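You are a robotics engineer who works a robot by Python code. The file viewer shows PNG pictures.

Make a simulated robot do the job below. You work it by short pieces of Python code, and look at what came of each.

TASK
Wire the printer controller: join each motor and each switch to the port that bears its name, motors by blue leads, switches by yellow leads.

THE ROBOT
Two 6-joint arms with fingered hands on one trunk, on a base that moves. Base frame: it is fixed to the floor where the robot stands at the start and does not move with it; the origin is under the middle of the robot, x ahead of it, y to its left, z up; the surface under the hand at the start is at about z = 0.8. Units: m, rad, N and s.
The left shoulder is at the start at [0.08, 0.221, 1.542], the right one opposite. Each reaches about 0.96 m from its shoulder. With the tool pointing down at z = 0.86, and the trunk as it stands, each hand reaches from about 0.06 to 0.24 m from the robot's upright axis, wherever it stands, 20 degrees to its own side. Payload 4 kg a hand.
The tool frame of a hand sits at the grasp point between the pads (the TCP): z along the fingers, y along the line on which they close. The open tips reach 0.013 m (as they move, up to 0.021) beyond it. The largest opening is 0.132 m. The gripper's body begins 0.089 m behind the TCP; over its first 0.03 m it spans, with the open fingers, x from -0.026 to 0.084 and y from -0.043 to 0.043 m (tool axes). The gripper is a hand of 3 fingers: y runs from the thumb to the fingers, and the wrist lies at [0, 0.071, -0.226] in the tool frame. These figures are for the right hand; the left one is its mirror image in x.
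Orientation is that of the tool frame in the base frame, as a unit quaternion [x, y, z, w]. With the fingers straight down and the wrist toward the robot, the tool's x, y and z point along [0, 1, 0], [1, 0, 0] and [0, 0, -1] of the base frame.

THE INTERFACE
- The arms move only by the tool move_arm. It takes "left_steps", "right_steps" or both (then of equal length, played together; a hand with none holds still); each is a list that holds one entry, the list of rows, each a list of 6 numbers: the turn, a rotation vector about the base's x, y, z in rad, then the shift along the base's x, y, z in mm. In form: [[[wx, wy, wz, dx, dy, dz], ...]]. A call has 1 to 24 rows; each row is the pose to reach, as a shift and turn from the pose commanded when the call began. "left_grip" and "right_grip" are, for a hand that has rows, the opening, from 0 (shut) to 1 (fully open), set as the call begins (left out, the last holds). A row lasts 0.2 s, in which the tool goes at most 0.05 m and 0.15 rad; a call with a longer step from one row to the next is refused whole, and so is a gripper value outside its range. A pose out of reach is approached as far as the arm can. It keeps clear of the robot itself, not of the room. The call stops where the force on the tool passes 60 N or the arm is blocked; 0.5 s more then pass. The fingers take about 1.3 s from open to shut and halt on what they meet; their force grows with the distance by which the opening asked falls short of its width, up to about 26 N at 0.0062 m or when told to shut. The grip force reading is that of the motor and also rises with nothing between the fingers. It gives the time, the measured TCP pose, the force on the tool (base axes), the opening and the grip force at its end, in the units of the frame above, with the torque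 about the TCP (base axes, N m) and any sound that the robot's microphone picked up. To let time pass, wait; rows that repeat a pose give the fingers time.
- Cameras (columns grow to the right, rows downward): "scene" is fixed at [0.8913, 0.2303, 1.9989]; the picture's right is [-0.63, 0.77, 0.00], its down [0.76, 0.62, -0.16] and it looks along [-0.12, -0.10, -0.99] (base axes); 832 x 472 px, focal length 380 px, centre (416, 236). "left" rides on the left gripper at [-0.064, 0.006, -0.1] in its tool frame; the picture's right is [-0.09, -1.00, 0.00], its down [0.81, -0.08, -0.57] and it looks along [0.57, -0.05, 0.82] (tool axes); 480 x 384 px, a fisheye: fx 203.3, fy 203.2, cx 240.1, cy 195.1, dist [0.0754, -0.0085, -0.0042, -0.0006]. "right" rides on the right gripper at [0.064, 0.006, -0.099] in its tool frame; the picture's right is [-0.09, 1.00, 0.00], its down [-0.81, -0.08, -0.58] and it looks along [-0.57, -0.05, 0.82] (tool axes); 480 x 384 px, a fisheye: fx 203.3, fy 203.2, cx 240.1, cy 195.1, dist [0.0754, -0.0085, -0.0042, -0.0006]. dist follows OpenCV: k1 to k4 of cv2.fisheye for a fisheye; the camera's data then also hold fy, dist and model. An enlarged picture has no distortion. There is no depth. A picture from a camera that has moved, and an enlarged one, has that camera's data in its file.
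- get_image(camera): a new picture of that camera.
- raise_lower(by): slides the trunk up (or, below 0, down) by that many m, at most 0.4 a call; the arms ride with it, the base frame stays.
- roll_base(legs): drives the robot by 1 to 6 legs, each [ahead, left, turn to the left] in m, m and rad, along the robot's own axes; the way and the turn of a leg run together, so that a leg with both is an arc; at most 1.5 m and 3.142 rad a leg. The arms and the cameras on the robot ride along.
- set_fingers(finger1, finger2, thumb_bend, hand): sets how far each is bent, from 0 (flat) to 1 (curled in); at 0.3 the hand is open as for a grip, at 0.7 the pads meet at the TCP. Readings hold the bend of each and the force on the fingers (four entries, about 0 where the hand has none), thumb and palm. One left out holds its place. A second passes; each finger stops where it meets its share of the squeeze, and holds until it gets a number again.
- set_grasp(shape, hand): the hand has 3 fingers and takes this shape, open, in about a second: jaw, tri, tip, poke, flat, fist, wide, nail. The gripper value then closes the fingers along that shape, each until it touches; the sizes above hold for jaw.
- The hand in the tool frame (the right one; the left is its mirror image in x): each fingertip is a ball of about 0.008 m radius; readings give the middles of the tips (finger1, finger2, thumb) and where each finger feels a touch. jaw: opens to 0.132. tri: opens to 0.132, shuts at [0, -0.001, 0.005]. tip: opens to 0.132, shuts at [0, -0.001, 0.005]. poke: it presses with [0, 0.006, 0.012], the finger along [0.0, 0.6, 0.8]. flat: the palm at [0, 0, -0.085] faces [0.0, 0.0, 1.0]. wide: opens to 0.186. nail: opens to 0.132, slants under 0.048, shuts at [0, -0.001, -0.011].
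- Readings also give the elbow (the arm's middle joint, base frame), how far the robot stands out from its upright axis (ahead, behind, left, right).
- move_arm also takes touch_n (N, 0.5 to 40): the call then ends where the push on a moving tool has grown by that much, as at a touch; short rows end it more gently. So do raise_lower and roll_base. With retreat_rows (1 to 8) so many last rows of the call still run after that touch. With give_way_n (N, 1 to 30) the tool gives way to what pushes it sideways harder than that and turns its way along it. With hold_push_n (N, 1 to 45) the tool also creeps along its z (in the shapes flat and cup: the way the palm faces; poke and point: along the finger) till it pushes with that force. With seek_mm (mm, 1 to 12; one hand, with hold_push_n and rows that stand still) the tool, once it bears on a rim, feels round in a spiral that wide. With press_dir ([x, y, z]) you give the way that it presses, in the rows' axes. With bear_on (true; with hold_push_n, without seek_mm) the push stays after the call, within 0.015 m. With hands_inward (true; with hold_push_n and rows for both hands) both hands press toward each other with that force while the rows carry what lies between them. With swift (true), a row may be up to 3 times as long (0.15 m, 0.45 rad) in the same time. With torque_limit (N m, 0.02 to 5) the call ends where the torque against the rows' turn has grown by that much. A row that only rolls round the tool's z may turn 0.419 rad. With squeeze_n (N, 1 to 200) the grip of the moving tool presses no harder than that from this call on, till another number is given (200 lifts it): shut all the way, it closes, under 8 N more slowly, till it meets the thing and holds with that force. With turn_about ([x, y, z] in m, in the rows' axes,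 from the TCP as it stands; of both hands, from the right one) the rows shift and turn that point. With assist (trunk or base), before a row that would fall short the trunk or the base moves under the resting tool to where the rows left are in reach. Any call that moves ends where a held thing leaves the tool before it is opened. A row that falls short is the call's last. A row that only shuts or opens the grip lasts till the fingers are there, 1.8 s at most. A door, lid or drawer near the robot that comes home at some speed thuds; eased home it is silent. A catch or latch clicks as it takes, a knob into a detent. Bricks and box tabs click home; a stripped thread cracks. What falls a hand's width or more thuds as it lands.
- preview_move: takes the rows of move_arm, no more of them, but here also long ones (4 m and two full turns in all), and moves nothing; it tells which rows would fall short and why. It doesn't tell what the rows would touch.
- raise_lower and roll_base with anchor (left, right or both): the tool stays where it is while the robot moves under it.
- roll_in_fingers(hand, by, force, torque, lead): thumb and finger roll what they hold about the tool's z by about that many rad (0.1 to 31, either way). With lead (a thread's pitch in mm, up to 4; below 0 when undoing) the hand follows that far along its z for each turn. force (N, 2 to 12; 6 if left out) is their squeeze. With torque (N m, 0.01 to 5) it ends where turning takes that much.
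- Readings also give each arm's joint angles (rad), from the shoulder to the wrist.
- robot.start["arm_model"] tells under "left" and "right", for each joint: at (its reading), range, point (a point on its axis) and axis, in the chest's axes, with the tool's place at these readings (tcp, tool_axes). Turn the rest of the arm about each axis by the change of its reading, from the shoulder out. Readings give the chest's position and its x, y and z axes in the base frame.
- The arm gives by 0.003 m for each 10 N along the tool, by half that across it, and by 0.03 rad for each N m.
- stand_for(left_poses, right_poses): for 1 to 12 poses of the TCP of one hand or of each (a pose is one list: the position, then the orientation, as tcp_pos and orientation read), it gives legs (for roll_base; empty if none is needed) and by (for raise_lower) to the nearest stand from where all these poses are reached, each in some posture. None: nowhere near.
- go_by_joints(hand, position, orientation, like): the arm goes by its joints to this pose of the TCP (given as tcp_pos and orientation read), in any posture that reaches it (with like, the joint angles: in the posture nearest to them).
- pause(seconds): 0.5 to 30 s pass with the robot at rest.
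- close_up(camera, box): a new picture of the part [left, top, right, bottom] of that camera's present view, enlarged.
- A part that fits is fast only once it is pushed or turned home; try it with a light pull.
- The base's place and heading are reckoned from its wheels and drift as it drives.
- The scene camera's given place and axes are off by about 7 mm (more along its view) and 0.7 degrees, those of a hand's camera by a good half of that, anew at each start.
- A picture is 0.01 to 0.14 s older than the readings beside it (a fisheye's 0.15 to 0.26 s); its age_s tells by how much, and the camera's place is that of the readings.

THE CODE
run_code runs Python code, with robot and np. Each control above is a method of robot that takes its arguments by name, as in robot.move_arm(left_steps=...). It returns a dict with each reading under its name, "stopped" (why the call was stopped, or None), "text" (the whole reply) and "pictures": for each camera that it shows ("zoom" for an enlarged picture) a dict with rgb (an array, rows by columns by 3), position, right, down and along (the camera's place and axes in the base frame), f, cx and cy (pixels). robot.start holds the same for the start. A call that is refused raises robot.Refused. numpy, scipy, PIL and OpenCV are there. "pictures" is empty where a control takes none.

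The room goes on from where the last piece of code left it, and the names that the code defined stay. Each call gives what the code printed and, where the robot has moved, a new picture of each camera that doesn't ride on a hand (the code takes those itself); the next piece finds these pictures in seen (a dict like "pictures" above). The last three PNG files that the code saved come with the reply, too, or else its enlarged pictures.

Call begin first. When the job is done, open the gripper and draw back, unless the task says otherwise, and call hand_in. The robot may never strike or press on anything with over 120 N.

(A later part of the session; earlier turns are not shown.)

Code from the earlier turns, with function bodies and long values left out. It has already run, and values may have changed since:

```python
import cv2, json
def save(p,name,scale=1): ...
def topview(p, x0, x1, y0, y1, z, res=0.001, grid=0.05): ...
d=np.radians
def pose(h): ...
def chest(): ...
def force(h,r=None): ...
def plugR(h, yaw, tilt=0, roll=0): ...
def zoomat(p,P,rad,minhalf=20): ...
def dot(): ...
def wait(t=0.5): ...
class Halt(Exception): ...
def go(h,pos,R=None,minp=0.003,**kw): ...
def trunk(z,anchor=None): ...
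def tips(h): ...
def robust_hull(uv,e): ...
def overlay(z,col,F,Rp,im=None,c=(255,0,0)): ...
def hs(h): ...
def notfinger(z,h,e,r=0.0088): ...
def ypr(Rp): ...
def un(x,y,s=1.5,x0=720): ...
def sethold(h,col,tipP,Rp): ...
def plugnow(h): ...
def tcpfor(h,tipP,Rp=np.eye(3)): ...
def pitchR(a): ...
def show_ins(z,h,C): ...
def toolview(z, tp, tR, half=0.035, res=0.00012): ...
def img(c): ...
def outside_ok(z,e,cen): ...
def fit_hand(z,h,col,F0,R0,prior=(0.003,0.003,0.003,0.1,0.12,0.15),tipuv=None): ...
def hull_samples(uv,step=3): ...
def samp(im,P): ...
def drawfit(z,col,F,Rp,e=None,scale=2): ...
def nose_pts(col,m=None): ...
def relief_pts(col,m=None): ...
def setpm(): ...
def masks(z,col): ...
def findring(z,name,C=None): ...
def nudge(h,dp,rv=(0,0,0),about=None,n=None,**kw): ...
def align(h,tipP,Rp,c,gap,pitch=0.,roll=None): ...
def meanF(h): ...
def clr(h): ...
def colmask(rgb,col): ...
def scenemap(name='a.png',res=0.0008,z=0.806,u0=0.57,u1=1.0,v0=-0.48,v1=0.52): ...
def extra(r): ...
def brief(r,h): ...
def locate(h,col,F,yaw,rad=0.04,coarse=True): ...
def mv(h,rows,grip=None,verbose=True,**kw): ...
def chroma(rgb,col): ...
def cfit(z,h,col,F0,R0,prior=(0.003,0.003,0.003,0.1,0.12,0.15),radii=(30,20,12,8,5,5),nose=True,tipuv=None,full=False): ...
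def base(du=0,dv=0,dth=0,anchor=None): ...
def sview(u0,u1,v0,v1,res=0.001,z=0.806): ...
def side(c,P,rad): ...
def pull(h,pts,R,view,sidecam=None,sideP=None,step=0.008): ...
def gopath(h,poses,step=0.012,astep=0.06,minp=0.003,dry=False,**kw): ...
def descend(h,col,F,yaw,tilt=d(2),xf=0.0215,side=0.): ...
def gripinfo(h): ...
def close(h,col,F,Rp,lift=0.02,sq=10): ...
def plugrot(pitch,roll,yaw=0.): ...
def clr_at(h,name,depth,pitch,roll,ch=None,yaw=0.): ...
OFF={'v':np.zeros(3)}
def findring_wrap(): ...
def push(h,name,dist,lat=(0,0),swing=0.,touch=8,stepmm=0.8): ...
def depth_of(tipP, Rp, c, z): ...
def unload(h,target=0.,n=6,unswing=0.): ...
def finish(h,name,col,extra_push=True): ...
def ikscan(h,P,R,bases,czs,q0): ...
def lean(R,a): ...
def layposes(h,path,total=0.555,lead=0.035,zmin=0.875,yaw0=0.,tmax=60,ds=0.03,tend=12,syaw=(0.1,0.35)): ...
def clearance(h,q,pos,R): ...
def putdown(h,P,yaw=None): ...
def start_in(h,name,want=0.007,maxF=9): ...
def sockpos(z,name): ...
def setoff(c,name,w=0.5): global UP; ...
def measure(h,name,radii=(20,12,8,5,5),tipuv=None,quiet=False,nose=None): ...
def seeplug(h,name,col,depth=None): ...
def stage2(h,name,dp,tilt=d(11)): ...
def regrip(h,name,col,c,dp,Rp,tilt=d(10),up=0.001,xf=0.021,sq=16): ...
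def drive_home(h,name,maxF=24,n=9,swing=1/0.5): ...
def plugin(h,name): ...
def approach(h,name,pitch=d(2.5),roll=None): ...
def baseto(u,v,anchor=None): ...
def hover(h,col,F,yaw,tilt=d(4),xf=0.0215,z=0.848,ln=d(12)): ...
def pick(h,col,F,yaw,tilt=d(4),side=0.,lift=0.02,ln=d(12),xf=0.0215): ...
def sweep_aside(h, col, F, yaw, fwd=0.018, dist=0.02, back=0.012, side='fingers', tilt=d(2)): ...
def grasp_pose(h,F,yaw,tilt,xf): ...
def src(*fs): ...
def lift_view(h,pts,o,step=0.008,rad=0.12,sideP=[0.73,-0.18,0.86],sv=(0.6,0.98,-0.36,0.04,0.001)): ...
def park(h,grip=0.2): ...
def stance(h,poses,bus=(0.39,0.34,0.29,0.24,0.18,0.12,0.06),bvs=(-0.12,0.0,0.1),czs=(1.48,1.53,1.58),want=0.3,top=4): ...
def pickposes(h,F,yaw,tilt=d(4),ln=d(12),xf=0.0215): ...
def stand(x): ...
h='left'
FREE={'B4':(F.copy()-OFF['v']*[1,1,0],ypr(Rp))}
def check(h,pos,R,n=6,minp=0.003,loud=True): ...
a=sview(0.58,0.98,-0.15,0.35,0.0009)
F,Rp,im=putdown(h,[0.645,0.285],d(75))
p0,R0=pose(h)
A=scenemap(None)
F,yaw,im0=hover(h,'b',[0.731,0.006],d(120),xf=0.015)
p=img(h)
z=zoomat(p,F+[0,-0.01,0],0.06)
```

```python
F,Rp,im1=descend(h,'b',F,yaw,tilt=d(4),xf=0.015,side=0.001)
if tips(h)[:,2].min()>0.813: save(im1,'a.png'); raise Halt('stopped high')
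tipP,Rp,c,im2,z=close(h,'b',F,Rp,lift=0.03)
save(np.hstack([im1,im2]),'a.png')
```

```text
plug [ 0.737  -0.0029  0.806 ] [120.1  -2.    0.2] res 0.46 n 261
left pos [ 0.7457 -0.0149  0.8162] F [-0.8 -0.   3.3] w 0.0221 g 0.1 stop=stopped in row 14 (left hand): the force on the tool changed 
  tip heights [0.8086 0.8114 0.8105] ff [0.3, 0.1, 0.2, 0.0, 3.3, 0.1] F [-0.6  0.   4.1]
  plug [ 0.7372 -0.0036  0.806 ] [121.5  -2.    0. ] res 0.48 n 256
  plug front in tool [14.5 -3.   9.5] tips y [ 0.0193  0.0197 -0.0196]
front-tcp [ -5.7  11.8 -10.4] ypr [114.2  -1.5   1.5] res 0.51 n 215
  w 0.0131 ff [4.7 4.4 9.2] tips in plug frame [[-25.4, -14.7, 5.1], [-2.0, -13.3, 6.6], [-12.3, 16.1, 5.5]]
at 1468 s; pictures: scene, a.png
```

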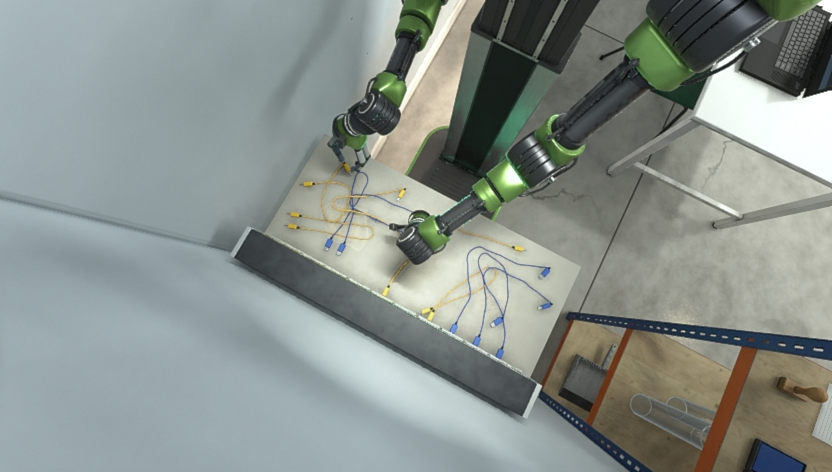

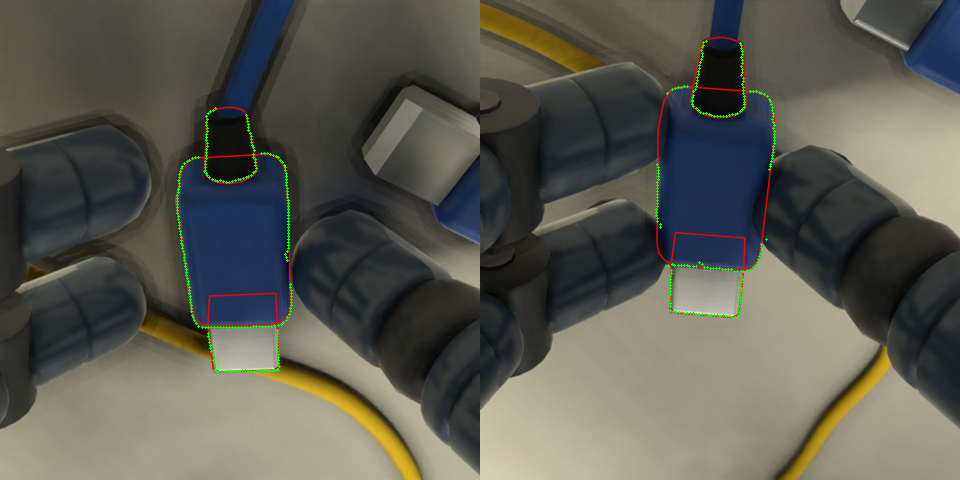

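```python
gopath(h,[([0.77,-0.03,0.875],lean(plugR(h,d(95),d(4)),d(20))),([0.81,-0.06,0.88],lean(plugR(h,d(65),d(4)),d(20)))],step=0.008,astep=0.08)
base(0,-0.10,anchor='left')
gopath(h,[([0.85,-0.095,0.865],lean(plugR(h,d(42),d(4)),d(12)))],step=0.008,astep=0.08)
trunk(1.51,anchor='left'); wait(0.5)
tipP,Rp,c,im,z=measure(h,None,radii=(30,20,12,8,5,5))
F,Rp,im=putdown(h,[0.875,-0.085],d(42)); FREE['B3u']=(F.copy()-OFF['v']*[1,1,0],ypr(Rp))
p0,R0=pose(h); go(h,p0+[-0.01,0,0.04],lean(R0,d(12)),step=0.012)
go(h,[0.76,0.14,0.92],plugR(h,d(10),d(20)),step=0.04,astep=0.14); wait(0.5)
A=sview(0.6,0.98,-0.46,0.06,0.0006); save(np.hstack([A,cv2.resize(im,(A.shape[0],A.shape[0]))]),'a.png',0.9)
```

```text
base [ 0.3427 -0.1059  1.5804]  
front-tcp [12.6 10.2 -7.1] ypr [44.5  7.3 -6.3] res 0.61 n 200
left pos [ 0.8642 -0.095   0.8171] F [-0.   0.5  0.2] w 0.0121 g 10.1 stop=stopped in row 14 (left hand): the force on the tool changed 
CHECK FAIL left [ 0.8641 -0.0951  0.8372] clear [0.0375 0.0063 0.2796] margin 0.16 q [-0.53  0.52  0.    0.73 -0.33 -1.84 -0.25]
Traceback (most recent call last):
  File "code166", line 6, in <module>
    F,Rp,im=putdown(h,[0.875,-0.085],d(42)); FREE['B3u']=(F.copy()-OFF['v']*[1,1,0],ypr(Rp))
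            ~~~~~~~^^^^^^^^^^^^^^^^^^^^^^^^
  File "code83", line 6, in putdown
    mv(h,[Z6],grip=OPEN[col],verbose=False); p0,R0=pose(h); go(h,p0+[0,0,0.02],R0,step=0.007); wait(0.6)
                                                            ~~^^^^^^^^^^^^^^^^^^^^^^^^^^^^^^^
  File "code27", line 35, in go
    if not check(h,pos,R,minp=minp): raise Halt('check')
                                     ^^^^^^^^^^^^^^^^^^^
Halt: check
at 1485 s; pictures: scene, 2210_zoom.png
```

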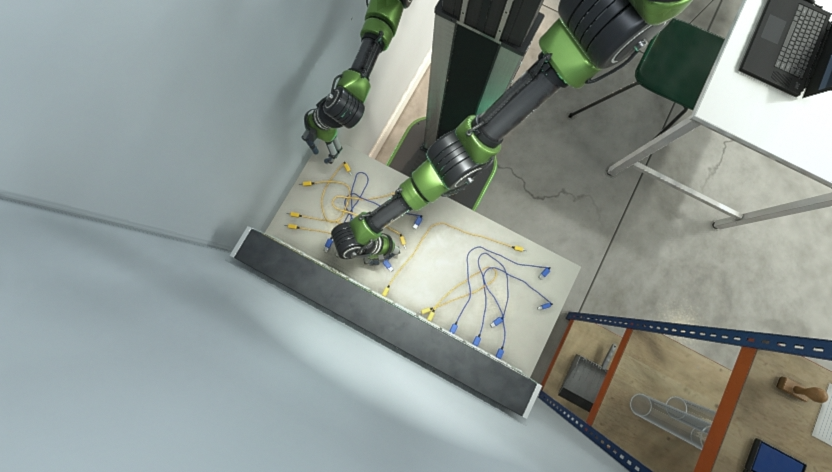

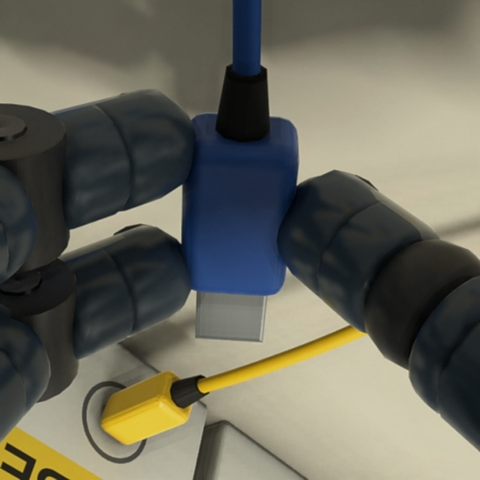

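```python
trunk(1.56); p0,R0=pose(h); go(h,p0+[-0.03,0.03,0.01],lean(R0,d(15)),step=0.012)
go(h,[0.76,0.16,0.93],plugR(h,d(10),d(20)),step=0.04,astep=0.14); wait(0.5)
A=sview(0.6,0.98,-0.46,0.06,0.0005); save(A,'a.png')
```

```text
at 1490 s; pictures: scene, a.png
```

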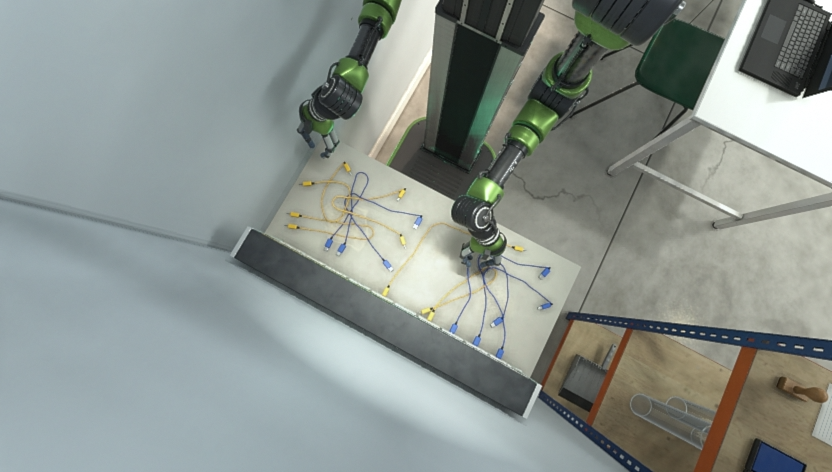

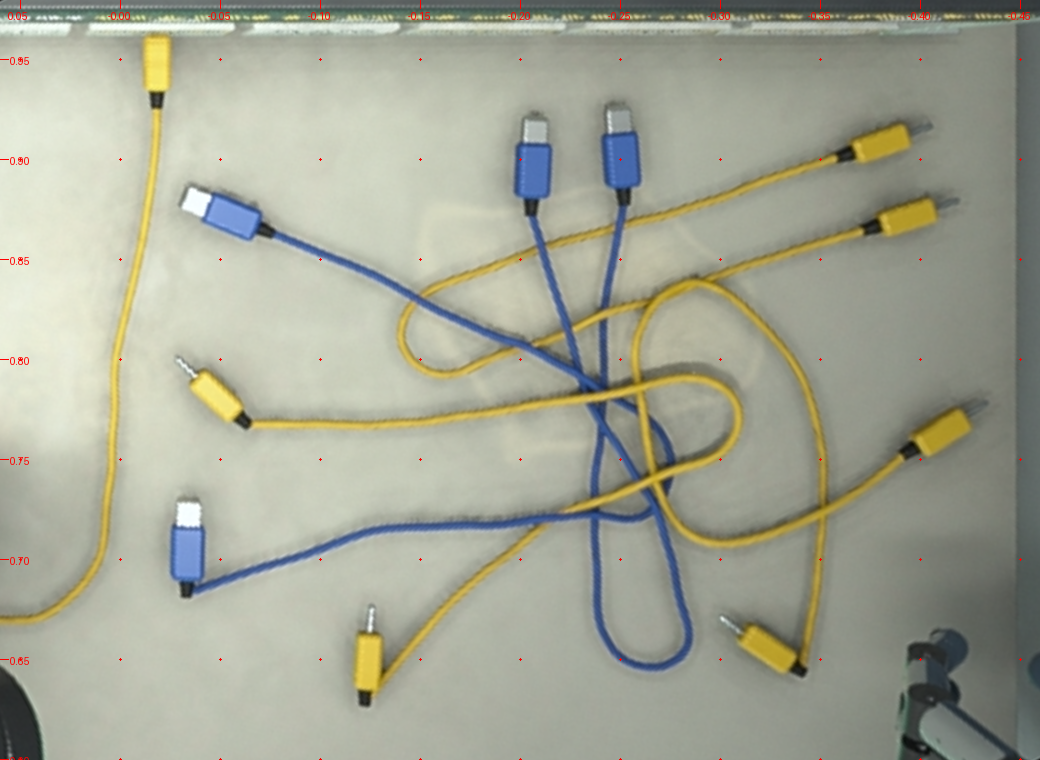

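```python
park('left')
x=stance('right',pickposes('right',[0.792,-0.038],d(45)),bus=(0.34,0.29,0.24,0.18),bvs=(0.0,-0.1,0.1),czs=(1.48,1.53,1.58))
stance('right',[([0.78,-0.15,1.05],plugR('right',0,d(45))),([0.75,-0.2,1.2],plugR('right',0,d(58))),([0.75,-0.2,1.40],plugR('right',0,d(65)))],bus=(0.18,0.12,0.06),bvs=(0.0,-0.1,0.1),czs=(1.53,1.58)); dot()
```

```text
0.77 @ 0.34 -0.11 1.56 | 0.83 @ 0.34 -0.10 1.58 | 0.72 @ 0.34 -0.10 1.53 | 0.60 @ 0.34 -0.10 1.48
0.35 @ 0.12 -0.10 1.58 | 0.42 @ 0.06 -0.10 1.58 | 0.37 @ 0.06 -0.10 1.53 | 0.49 @ 0.06 0.00 1.58
at 1491 s; pictures: scene, dot.png
```

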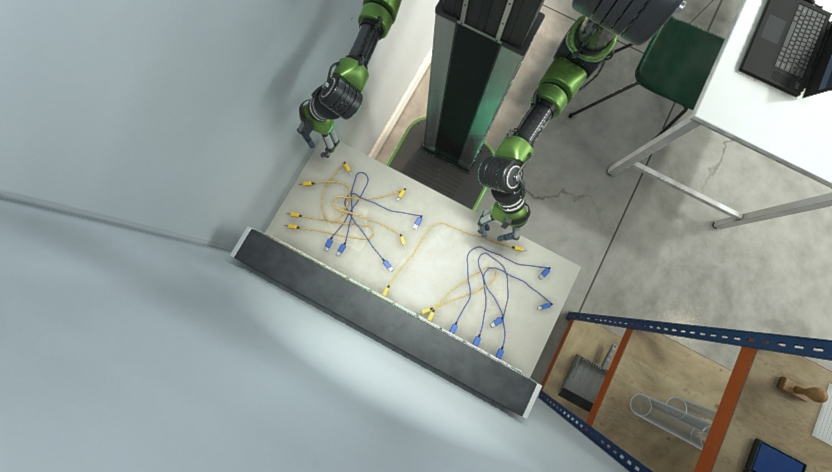

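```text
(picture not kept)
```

```python
go('left',[0.68,0.24,0.98],plugR('left',0,d(20)))
h='right'
go(h,[0.76,-0.15,0.92],lean(plugR(h,d(35),d(4)),d(15)),step=0.045,astep=0.14)
pick(h,'y',[0.792,-0.038],d(45))
```

```text
["left hand out of reach, approached as far as the arm can: row 3 (row 3: the arm would meet the robot's body; short by 0.004 m and 0.0 rad)"]
  plug [ 0.7948 -0.052   0.8065] [45.7 -0.2 -2. ] res 0.26 n 218
  plug [ 0.7954 -0.0518  0.8064] [45.7 -0.3 -2.7] res 0.22 n 224
right pos [ 0.7826 -0.0708  0.8151] F [ 0.6 -0.1 -0.3] w 0.0201 g 0.1 stop=stopped in row 16 (right hand): the force on the tool change 
  tip heights [0.8093 0.8109 0.8101] ff [0.0, 0.0, 0.0, 0.1, 3.4, 0.0] F [1.1 0.7 3.1]
  plug [ 0.7941 -0.0513  0.8064] [45.7 -0.5 -2.4] res 0.26 n 213
  plug front in tool [-21.8   2.2  10. ] tips y [ 0.017   0.017  -0.0187]
front-tcp [ 13.9  16.6 -10.3] ypr [46.1 -0.3 -3.9] res 0.40 n 171
  w 0.0097 ff [3.2 3.1 6.1] tips in plug frame [[-35.3, 8.2, 4.8], [-11.2, 12.7, 7.4], [-20.0, -13.8, 6.5]]
at 1509 s; pictures: scene, a.png
```

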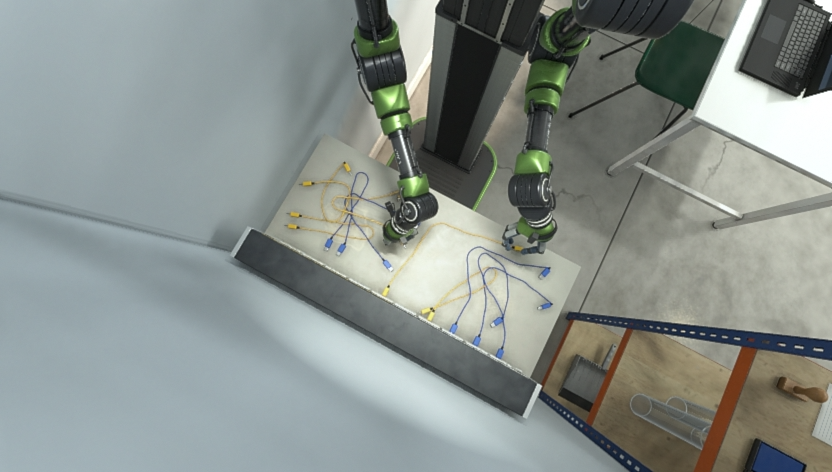

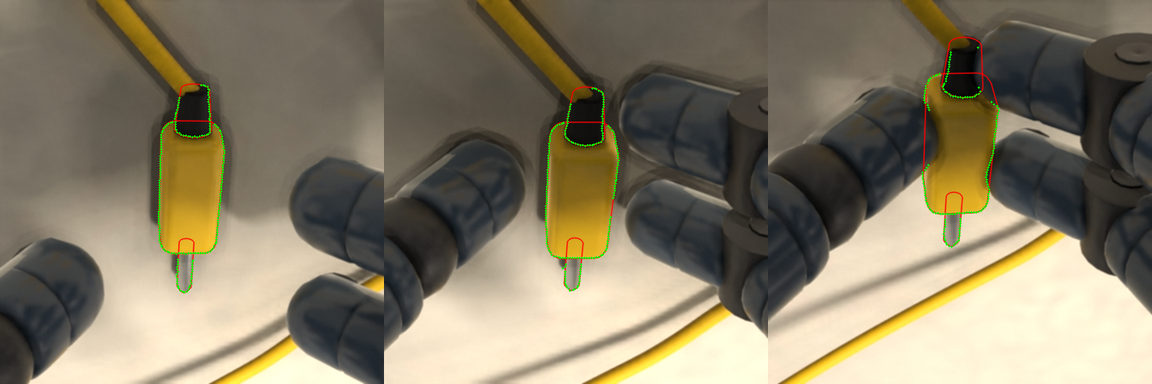

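```python
gopath(h,[([0.78,-0.12,0.90],lean(plugR(h,d(30),d(4)),d(18))),([0.78,-0.20,0.99],plugR(h,d(0),d(38)))],step=0.01)
trunk(1.58,anchor='right'); base(-0.23,0.04,anchor='right')
go('left',[0.56,0.02,0.95],plugR('left',d(-35),d(48)),grip=0.9,step=0.04,astep=0.14)
lift_view(h,[([0.78,-0.25,1.08],50),([0.78,-0.27,1.16],56),([0.78,-0.28,1.22],60)],'left',rad=0.14,sideP=[0.72,-0.2,0.87],sv=(0.6,0.98,-0.42,-0.02,0.001))
```

```text
base [ 0.116  -0.0595  1.5784]  
[ 0.7809 -0.2807  1.2185] [ 0.0771  0.3925 -0.5   ] 0.0097
at 1535 s; pictures: scene, a.png
```

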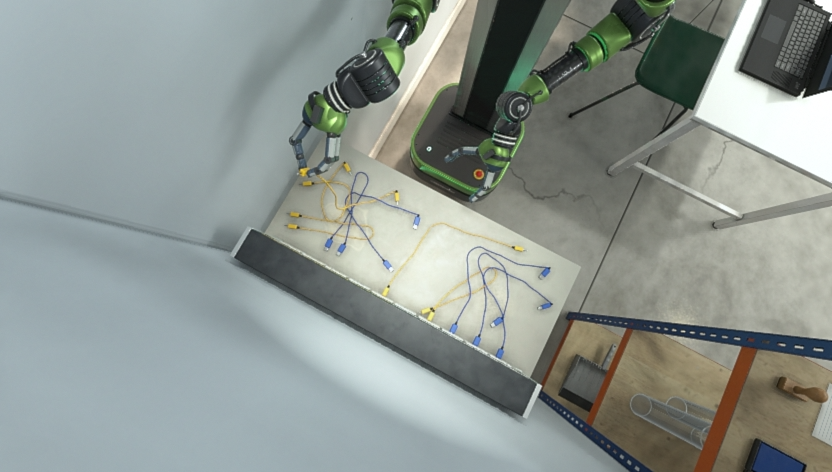

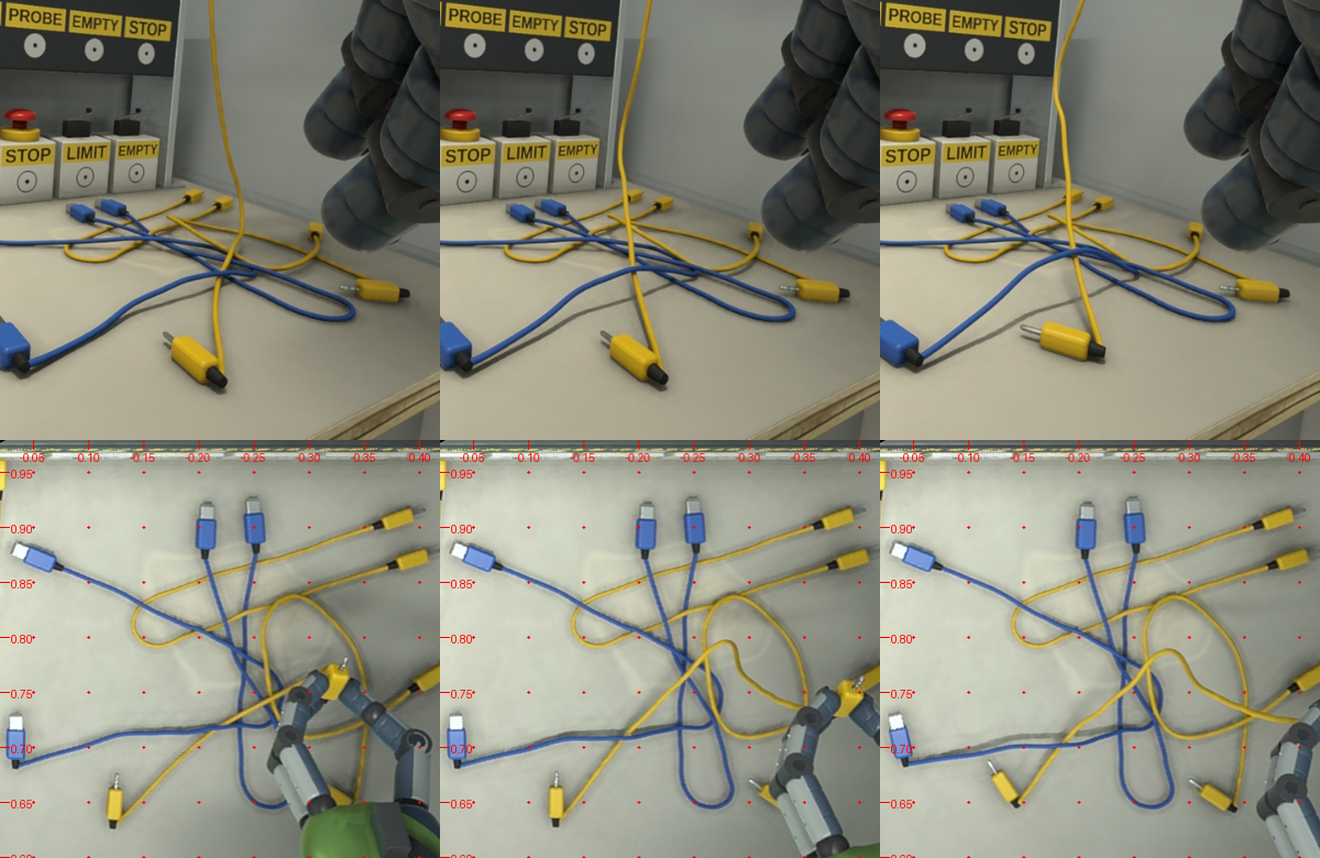

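```python
lift_view(h,[([0.79,-0.28,1.28],62),([0.80,-0.28,1.33],63),([0.80,-0.28,1.38],65)],'left',rad=0.14,sideP=[0.72,-0.2,0.87],sv=(0.6,0.98,-0.42,-0.02,0.001))
```

```text
[ 0.7983 -0.279   1.3797] [ 0.7464 -0.3505 -0.1   ] 0.0097
at 1546 s; pictures: scene, a.png
```

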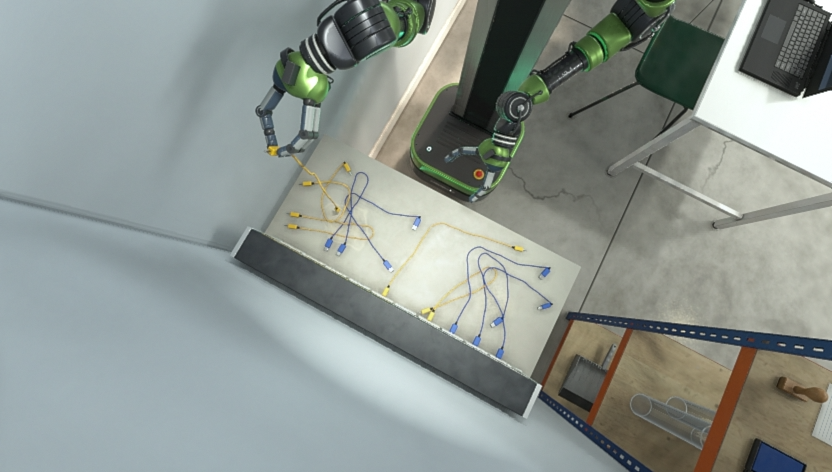

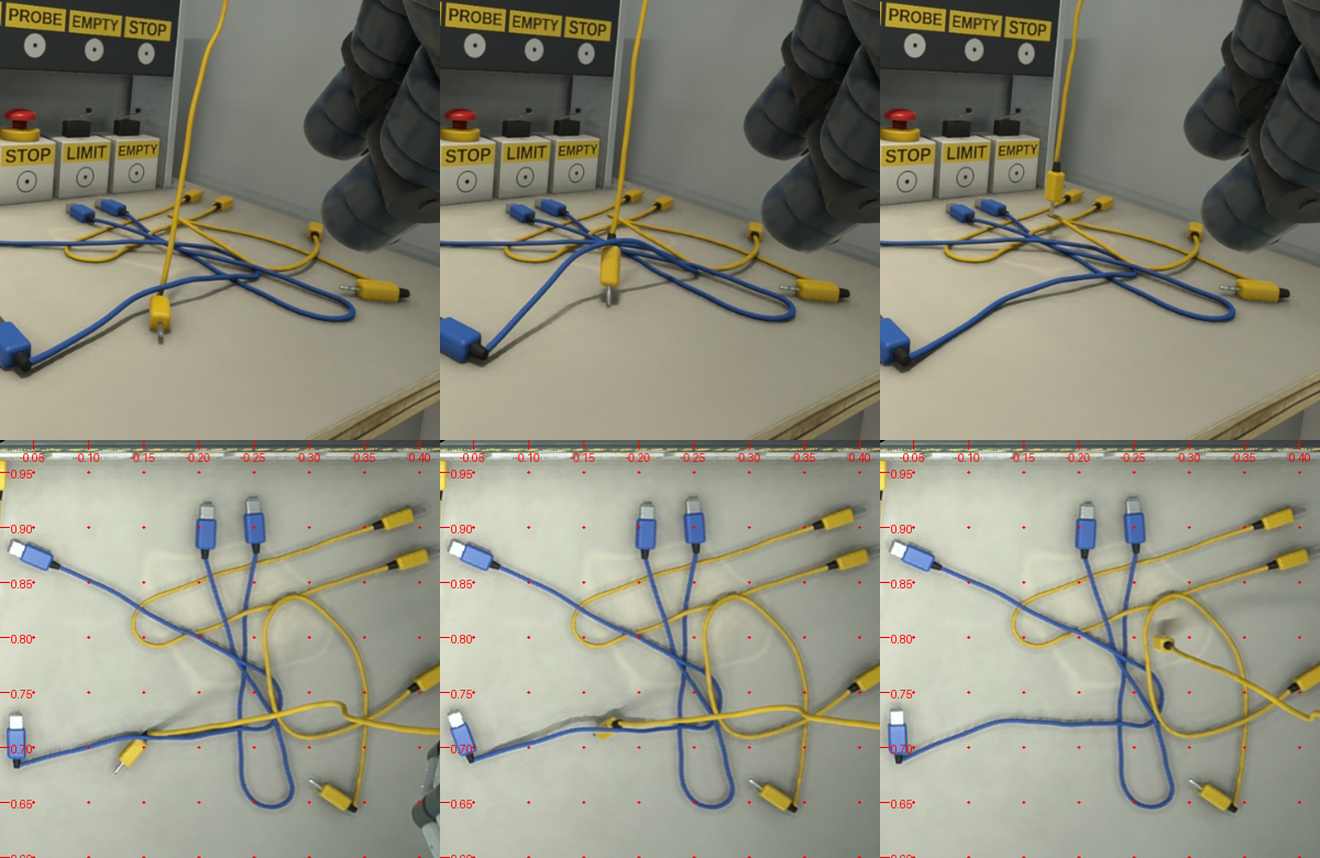

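```python
Rl=plugR(h,0,d(62))
go(h,[0.89,-0.325,1.375],Rl,step=0.005); wait(2.0); V=[side('left',[0.80,-0.33,0.84],0.14)]
gopath(h,[([0.885,-0.325,1.355],Rl),([0.84,-0.33,1.325],Rl),([0.78,-0.335,1.27],Rl),([0.72,-0.345,1.20],plugR(h,0,d(58)))],step=0.006); wait(0.6)
V.append(side('left',[0.80,-0.33,0.84],0.14))
gopath(h,[([0.70,-0.39,1.12],plugR(h,0,d(52))),([0.74,-0.41,1.03],plugR(h,0,d(45)))],step=0.008); wait(0.6)
V.append(side('left',[0.78,-0.33,0.84],0.16)); save(np.hstack(V),'a.png',1.2)
```

```text
at 1575 s; pictures: scene, a.png
```

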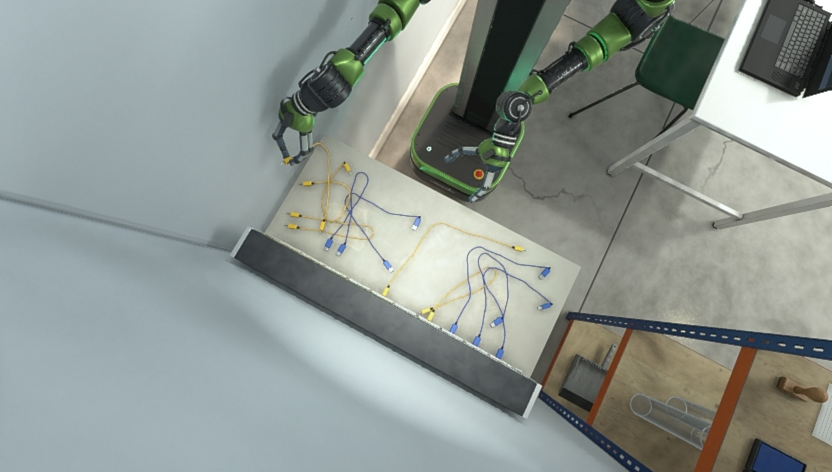

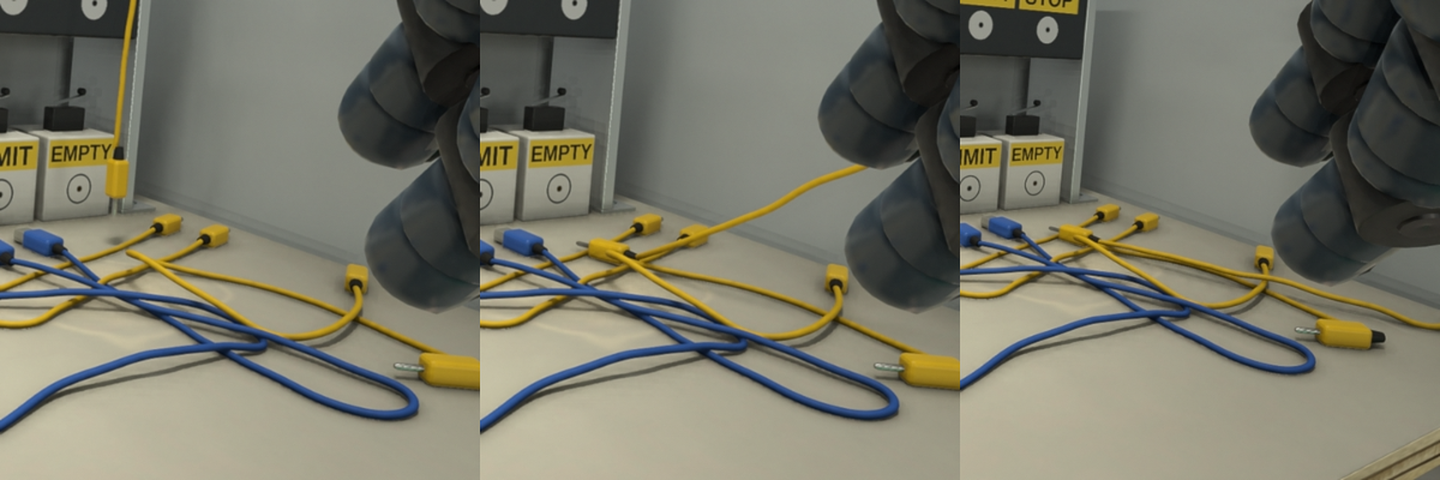

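```python
park('left')
gopath(h,[([0.78,-0.41,0.96],plugR(h,0,d(36)))],step=0.008)
base(0.17,0,anchor='right'); trunk(1.53,anchor='right')
gopath(h,[([0.82,-0.41,0.87],plugR(h,0,d(15)))],step=0.008); wait(0.6)
tipP,Rp,c,im,z=measure(h,None,radii=(30,20,12,8,5,5)); gripinfo(h)
p=img(h); z=zoomat(p,[0.80,-0.40,0.806],0.1); a=topview(z,0.70,0.92,-0.48,-0.30,0.806,0.00046); save(np.hstack([cv2.resize(im,(a.shape[0],a.shape[0])),a]),'a.png',1.2)
```

```text
base [ 0.2926 -0.063   1.5785]  
front-tcp [25.3 -1.  -4.4] ypr [-7.9 13.2 -4.6] res 0.34 n 146
  w 0.0097 ff [2.9 3.2 5.7] tips in plug frame [[-37.4, 7.0, 5.2], [-13.2, 11.2, 6.7], [-21.9, -14.9, 6.1]]
at 1590 s; pictures: scene, a.png
```

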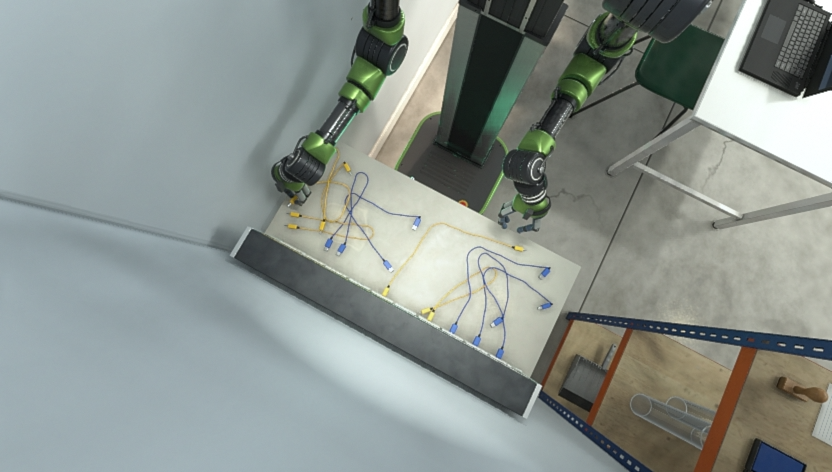

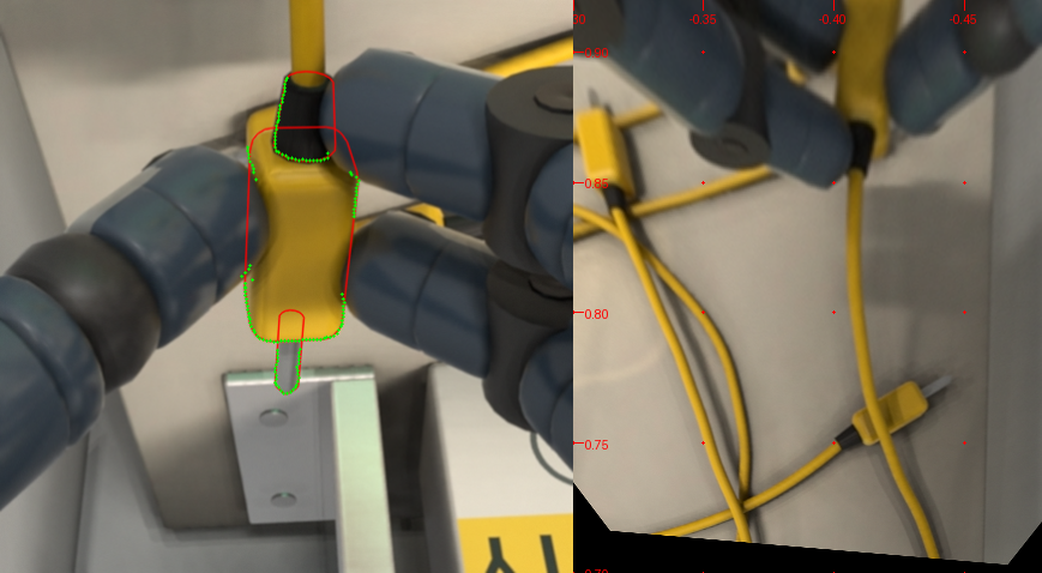

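```python
F,Rp,im=putdown(h,[0.828,-0.395],d(0)); FREE['Y3']=(F.copy()-OFF['v']*[1,1,0],ypr(Rp))
p0,R0=pose(h); go(h,p0+[-0.01,0,0.04],lean(R0,d(8)),step=0.012); park(h); trunk(1.58); wait(0.5)
A=scenemap(None); save(np.hstack([A,cv2.resize(im,(A.shape[0],A.shape[0]))]),'a.png',0.9)
stance('left',pickposes('left',[0.877,-0.043],d(72)),bus=(0.39,0.34,0.29),bvs=(0.0,-0.12),czs=(1.48,1.53,1.58))
stance('left',pickposes('left',[0.716,-0.035],d(5)),bus=(0.29,0.24,0.18),bvs=(0.0,-0.12),czs=(1.53,1.58))
```

```text
right pos [ 0.8027 -0.398   0.8151] F [0.  0.1 0.1] w 0.0101 g 8.6 stop=stopped in row 16 (right hand): the force on the tool change 
  plug [ 0.8266 -0.3925  0.8066] [ 10.4 -11.6  -0.5] res 0.49 n 192
0.07 @ 0.34 0.00 1.48 | 0.05 @ 0.29 -0.12 1.48 | 0.05 @ 0.39 -0.12 1.53 | -0.01 @ 0.39 0.00 1.48
0.36 @ 0.29 -0.06 1.58 | 0.40 @ 0.29 -0.12 1.58 | 0.32 @ 0.29 0.00 1.58 | 0.46 @ 0.24 -0.12 1.58
at 1603 s; pictures: scene, a.png
```

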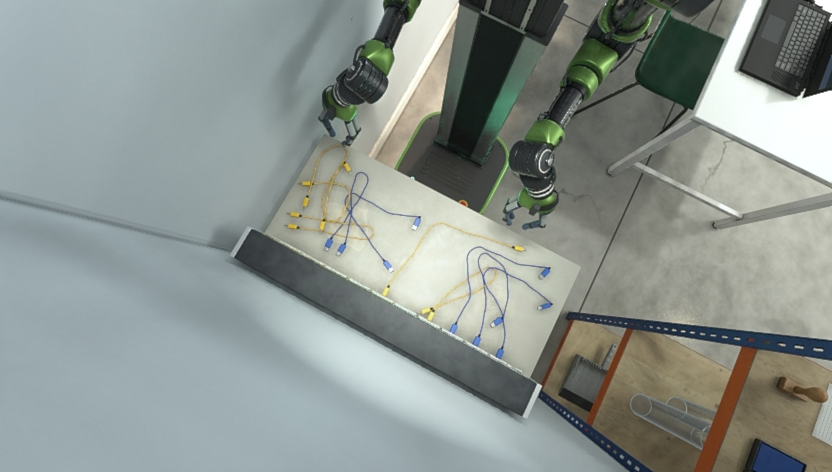

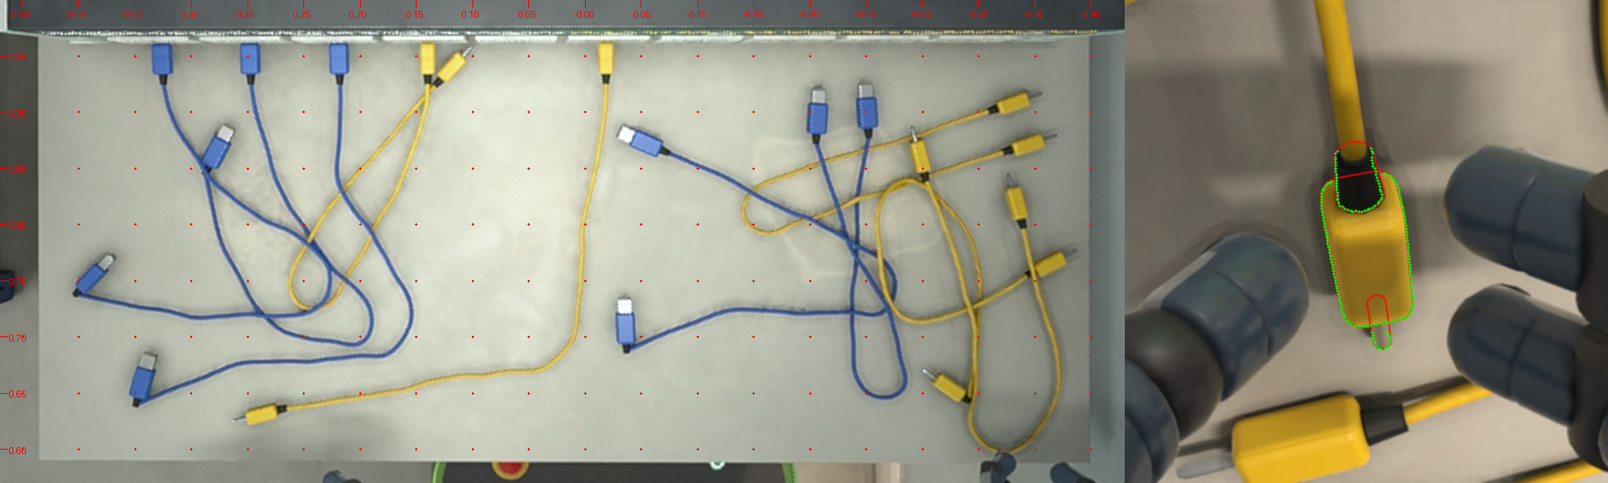

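```python
h='right'
x=stance('right',pickposes('right',[0.877,-0.043],d(72),ln=d(8)),bus=(0.39,0.34,0.29),bvs=(0.0,-0.06,0.1),czs=(1.48,1.53,1.58))
stand(x)
go('left',[chest()[0][0]+0.35,chest()[0][1]+0.33,chest()[0][2]-0.58],plugR('left',0,d(20)))
go(h,[0.80,-0.16,0.92],lean(plugR(h,d(45),d(4)),d(15)),step=0.045,astep=0.14)
F,yaw,im0=hover(h,'b',[0.877,-0.043],d(72),ln=d(8))
p=img(h); z=zoomat(p,F+[0,-0.01,0],0.06); save(np.hstack([im0,z['rgb']]),'a.png')
```

```text
0.72 @ 0.29 -0.06 1.53 | 0.65 @ 0.34 -0.06 1.58 | 0.63 @ 0.29 -0.06 1.48 | 0.42 @ 0.29 0.00 1.58
  plug [ 0.8802 -0.0573  0.806 ] [65.6 -2.   4.5] res 0.91 n 248
at 1611 s; pictures: scene, a.png
```

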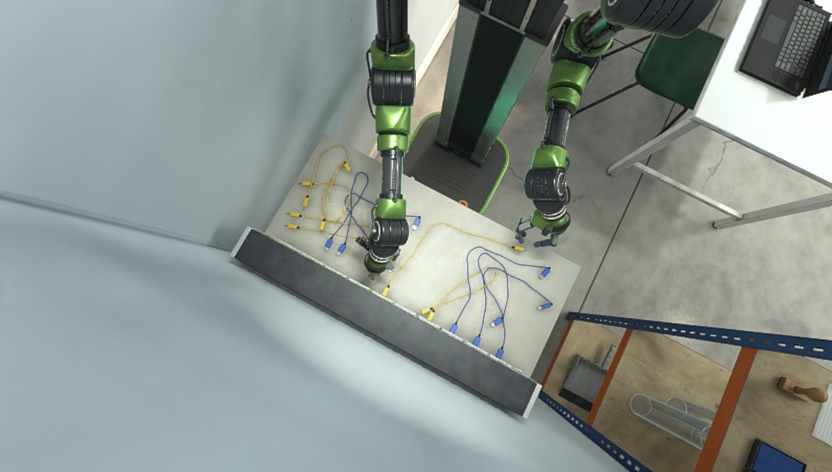

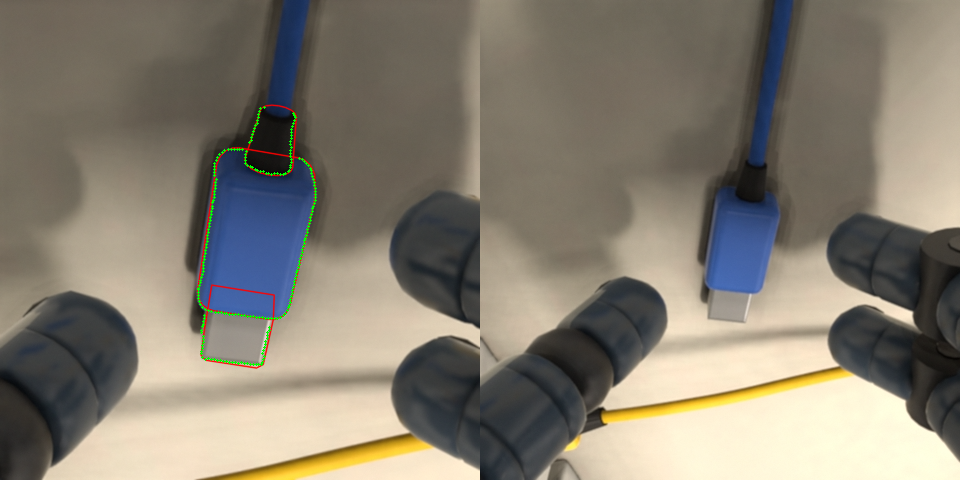

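```python
F,Rp,im1=descend(h,'b',F,yaw,tilt=d(4))
if tips(h)[:,2].min()>0.8125: save(im1,'a.png'); raise Halt('stopped high')
tipP,Rp,c,im2,z=close(h,'b',F,Rp,lift=0.02)
save(np.hstack([im1,im2]),'a.png')
```

```text
plug [ 0.8807 -0.0578  0.8061] [65.4 -1.5  1. ] res 0.50 n 263
right pos [ 0.8726 -0.0782  0.8149] F [ 0.2 -0.5  0. ] w 0.0236 g 0.0 stop=stopped in row 15 (right hand): the force on the tool change 
  tip heights [0.8079 0.8112 0.8103] ff [0.0, 0.0, 0.1, 0.1, 0.3, 0.0] F [ 0.6 -0.5  0.9]
  plug [ 0.8811 -0.0556  0.8063] [65.5 -0.8  0.8] res 0.50 n 257
  plug front in tool [-23.3  -2.1  10.3] tips y [ 0.0198  0.0201 -0.0209]
front-tcp [ 6.4 24.1 -9.7] ypr [66.   0.5 -0.6] res 0.73 n 176
  w 0.0093 ff [ 4.3  6.1 11.1] tips in plug frame [[-37.8, 6.1, 4.8], [-14.7, 12.5, 5.3], [-21.9, -16.0, 5.8]]
at 1622 s; pictures: scene, a.png
```

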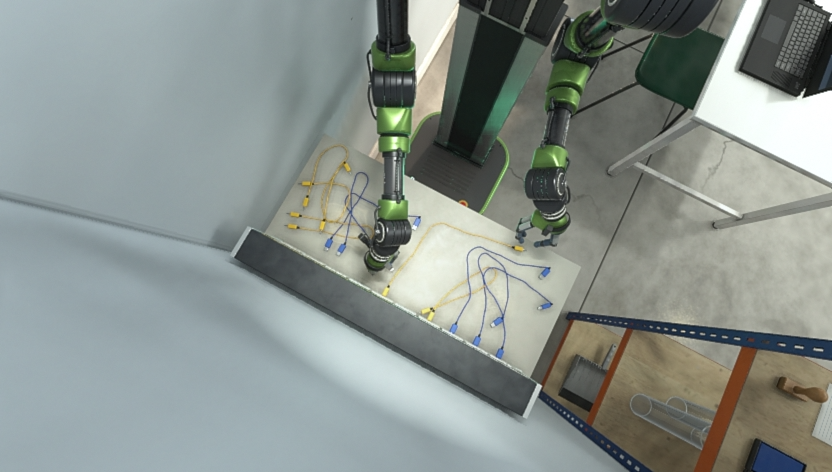

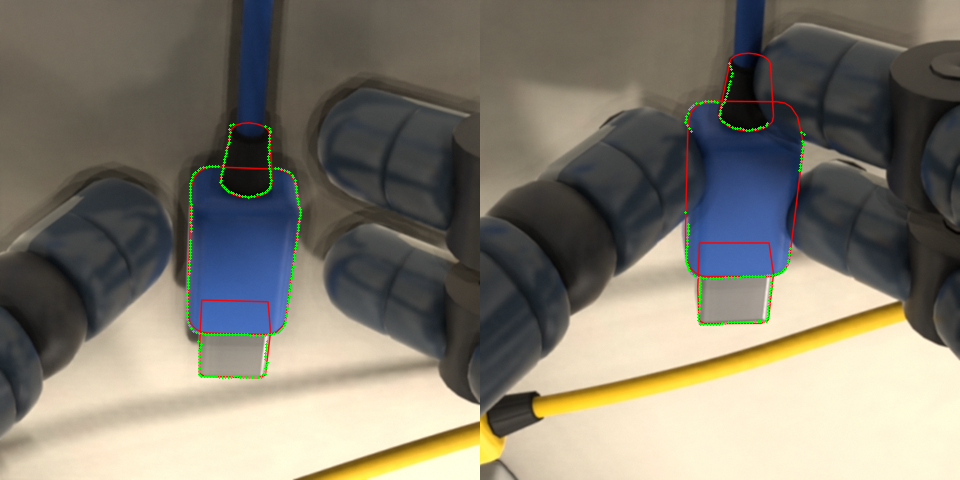

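```python
gopath(h,[([0.84,-0.13,0.90],lean(plugR(h,d(45),d(4)),d(16))),([0.79,-0.21,1.0],plugR(h,d(10),d(38)))],step=0.01,astep=0.08)
trunk(1.58,anchor='right'); base(-0.18,0.0,anchor='right')
go('left',[0.57,0.03,0.94],plugR('left',d(-38),d(48)),grip=1.0,step=0.04,astep=0.14)
lift_view(h,[([0.77,-0.25,1.08],50),([0.76,-0.27,1.15],56),([0.76,-0.29,1.21],60)],'left',rad=0.14,sideP=[0.73,-0.22,0.86],sv=(0.6,0.98,-0.42,-0.02,0.001))
```

```text
base [ 0.1133 -0.0599  1.5794]  
[ 0.7587 -0.2904  1.2105] [-0.5905  0.6256  0.1   ] 0.0094
at 1647 s; pictures: scene, a.png
```

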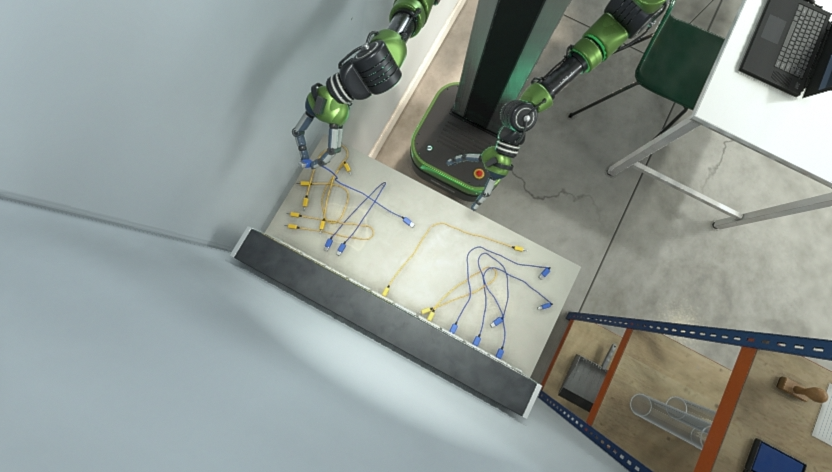

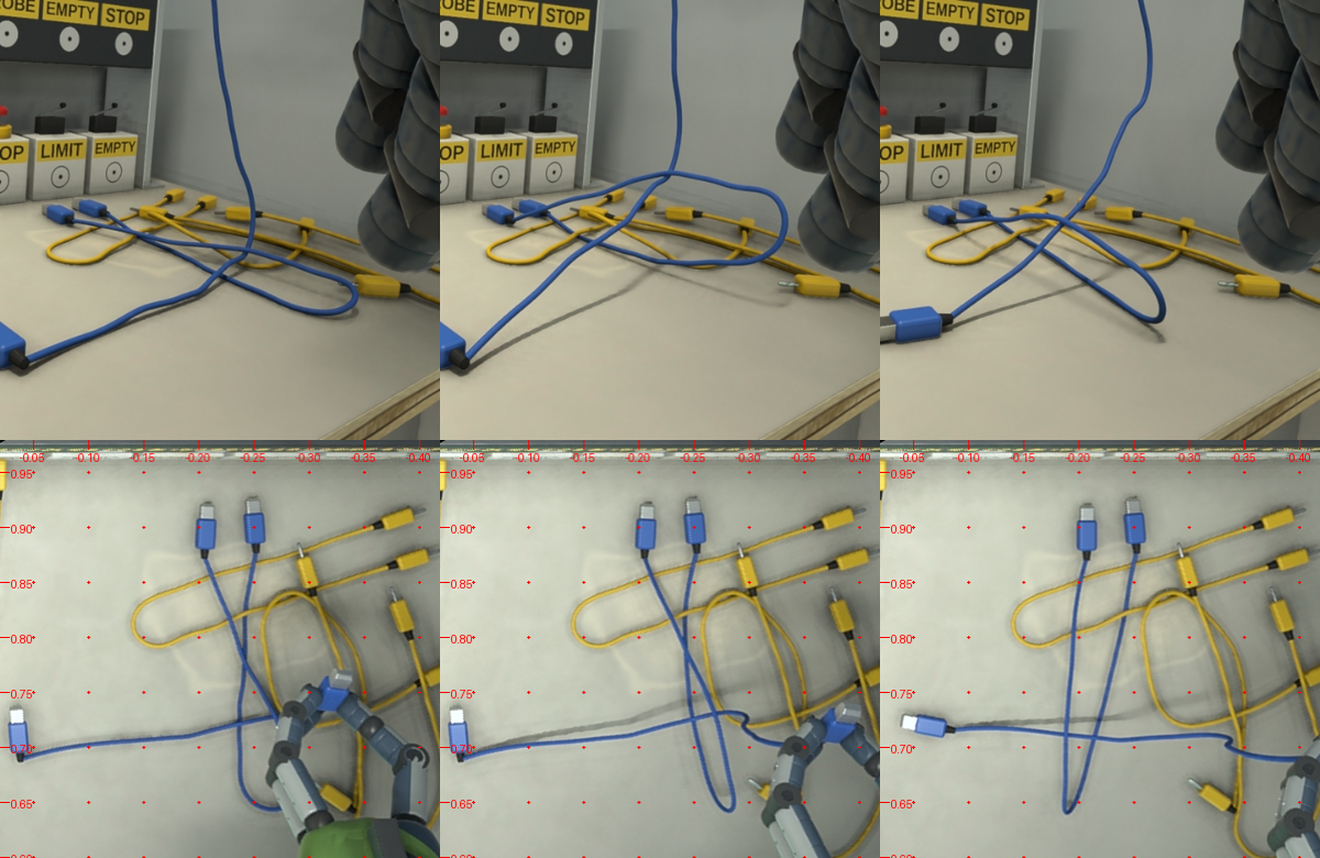

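```python
lift_view(h,[([0.76,-0.30,1.26],61),([0.76,-0.30,1.31],63),([0.76,-0.29,1.36],64)],'left',rad=0.12,sideP=[0.73,-0.19,0.85],sv=(0.6,0.98,-0.42,-0.02,0.001))
```

```text
[ 0.7623 -0.292   1.3603] [0.0964 0.4906 0.3   ] 0.0094
at 1658 s; pictures: scene, a.png
```

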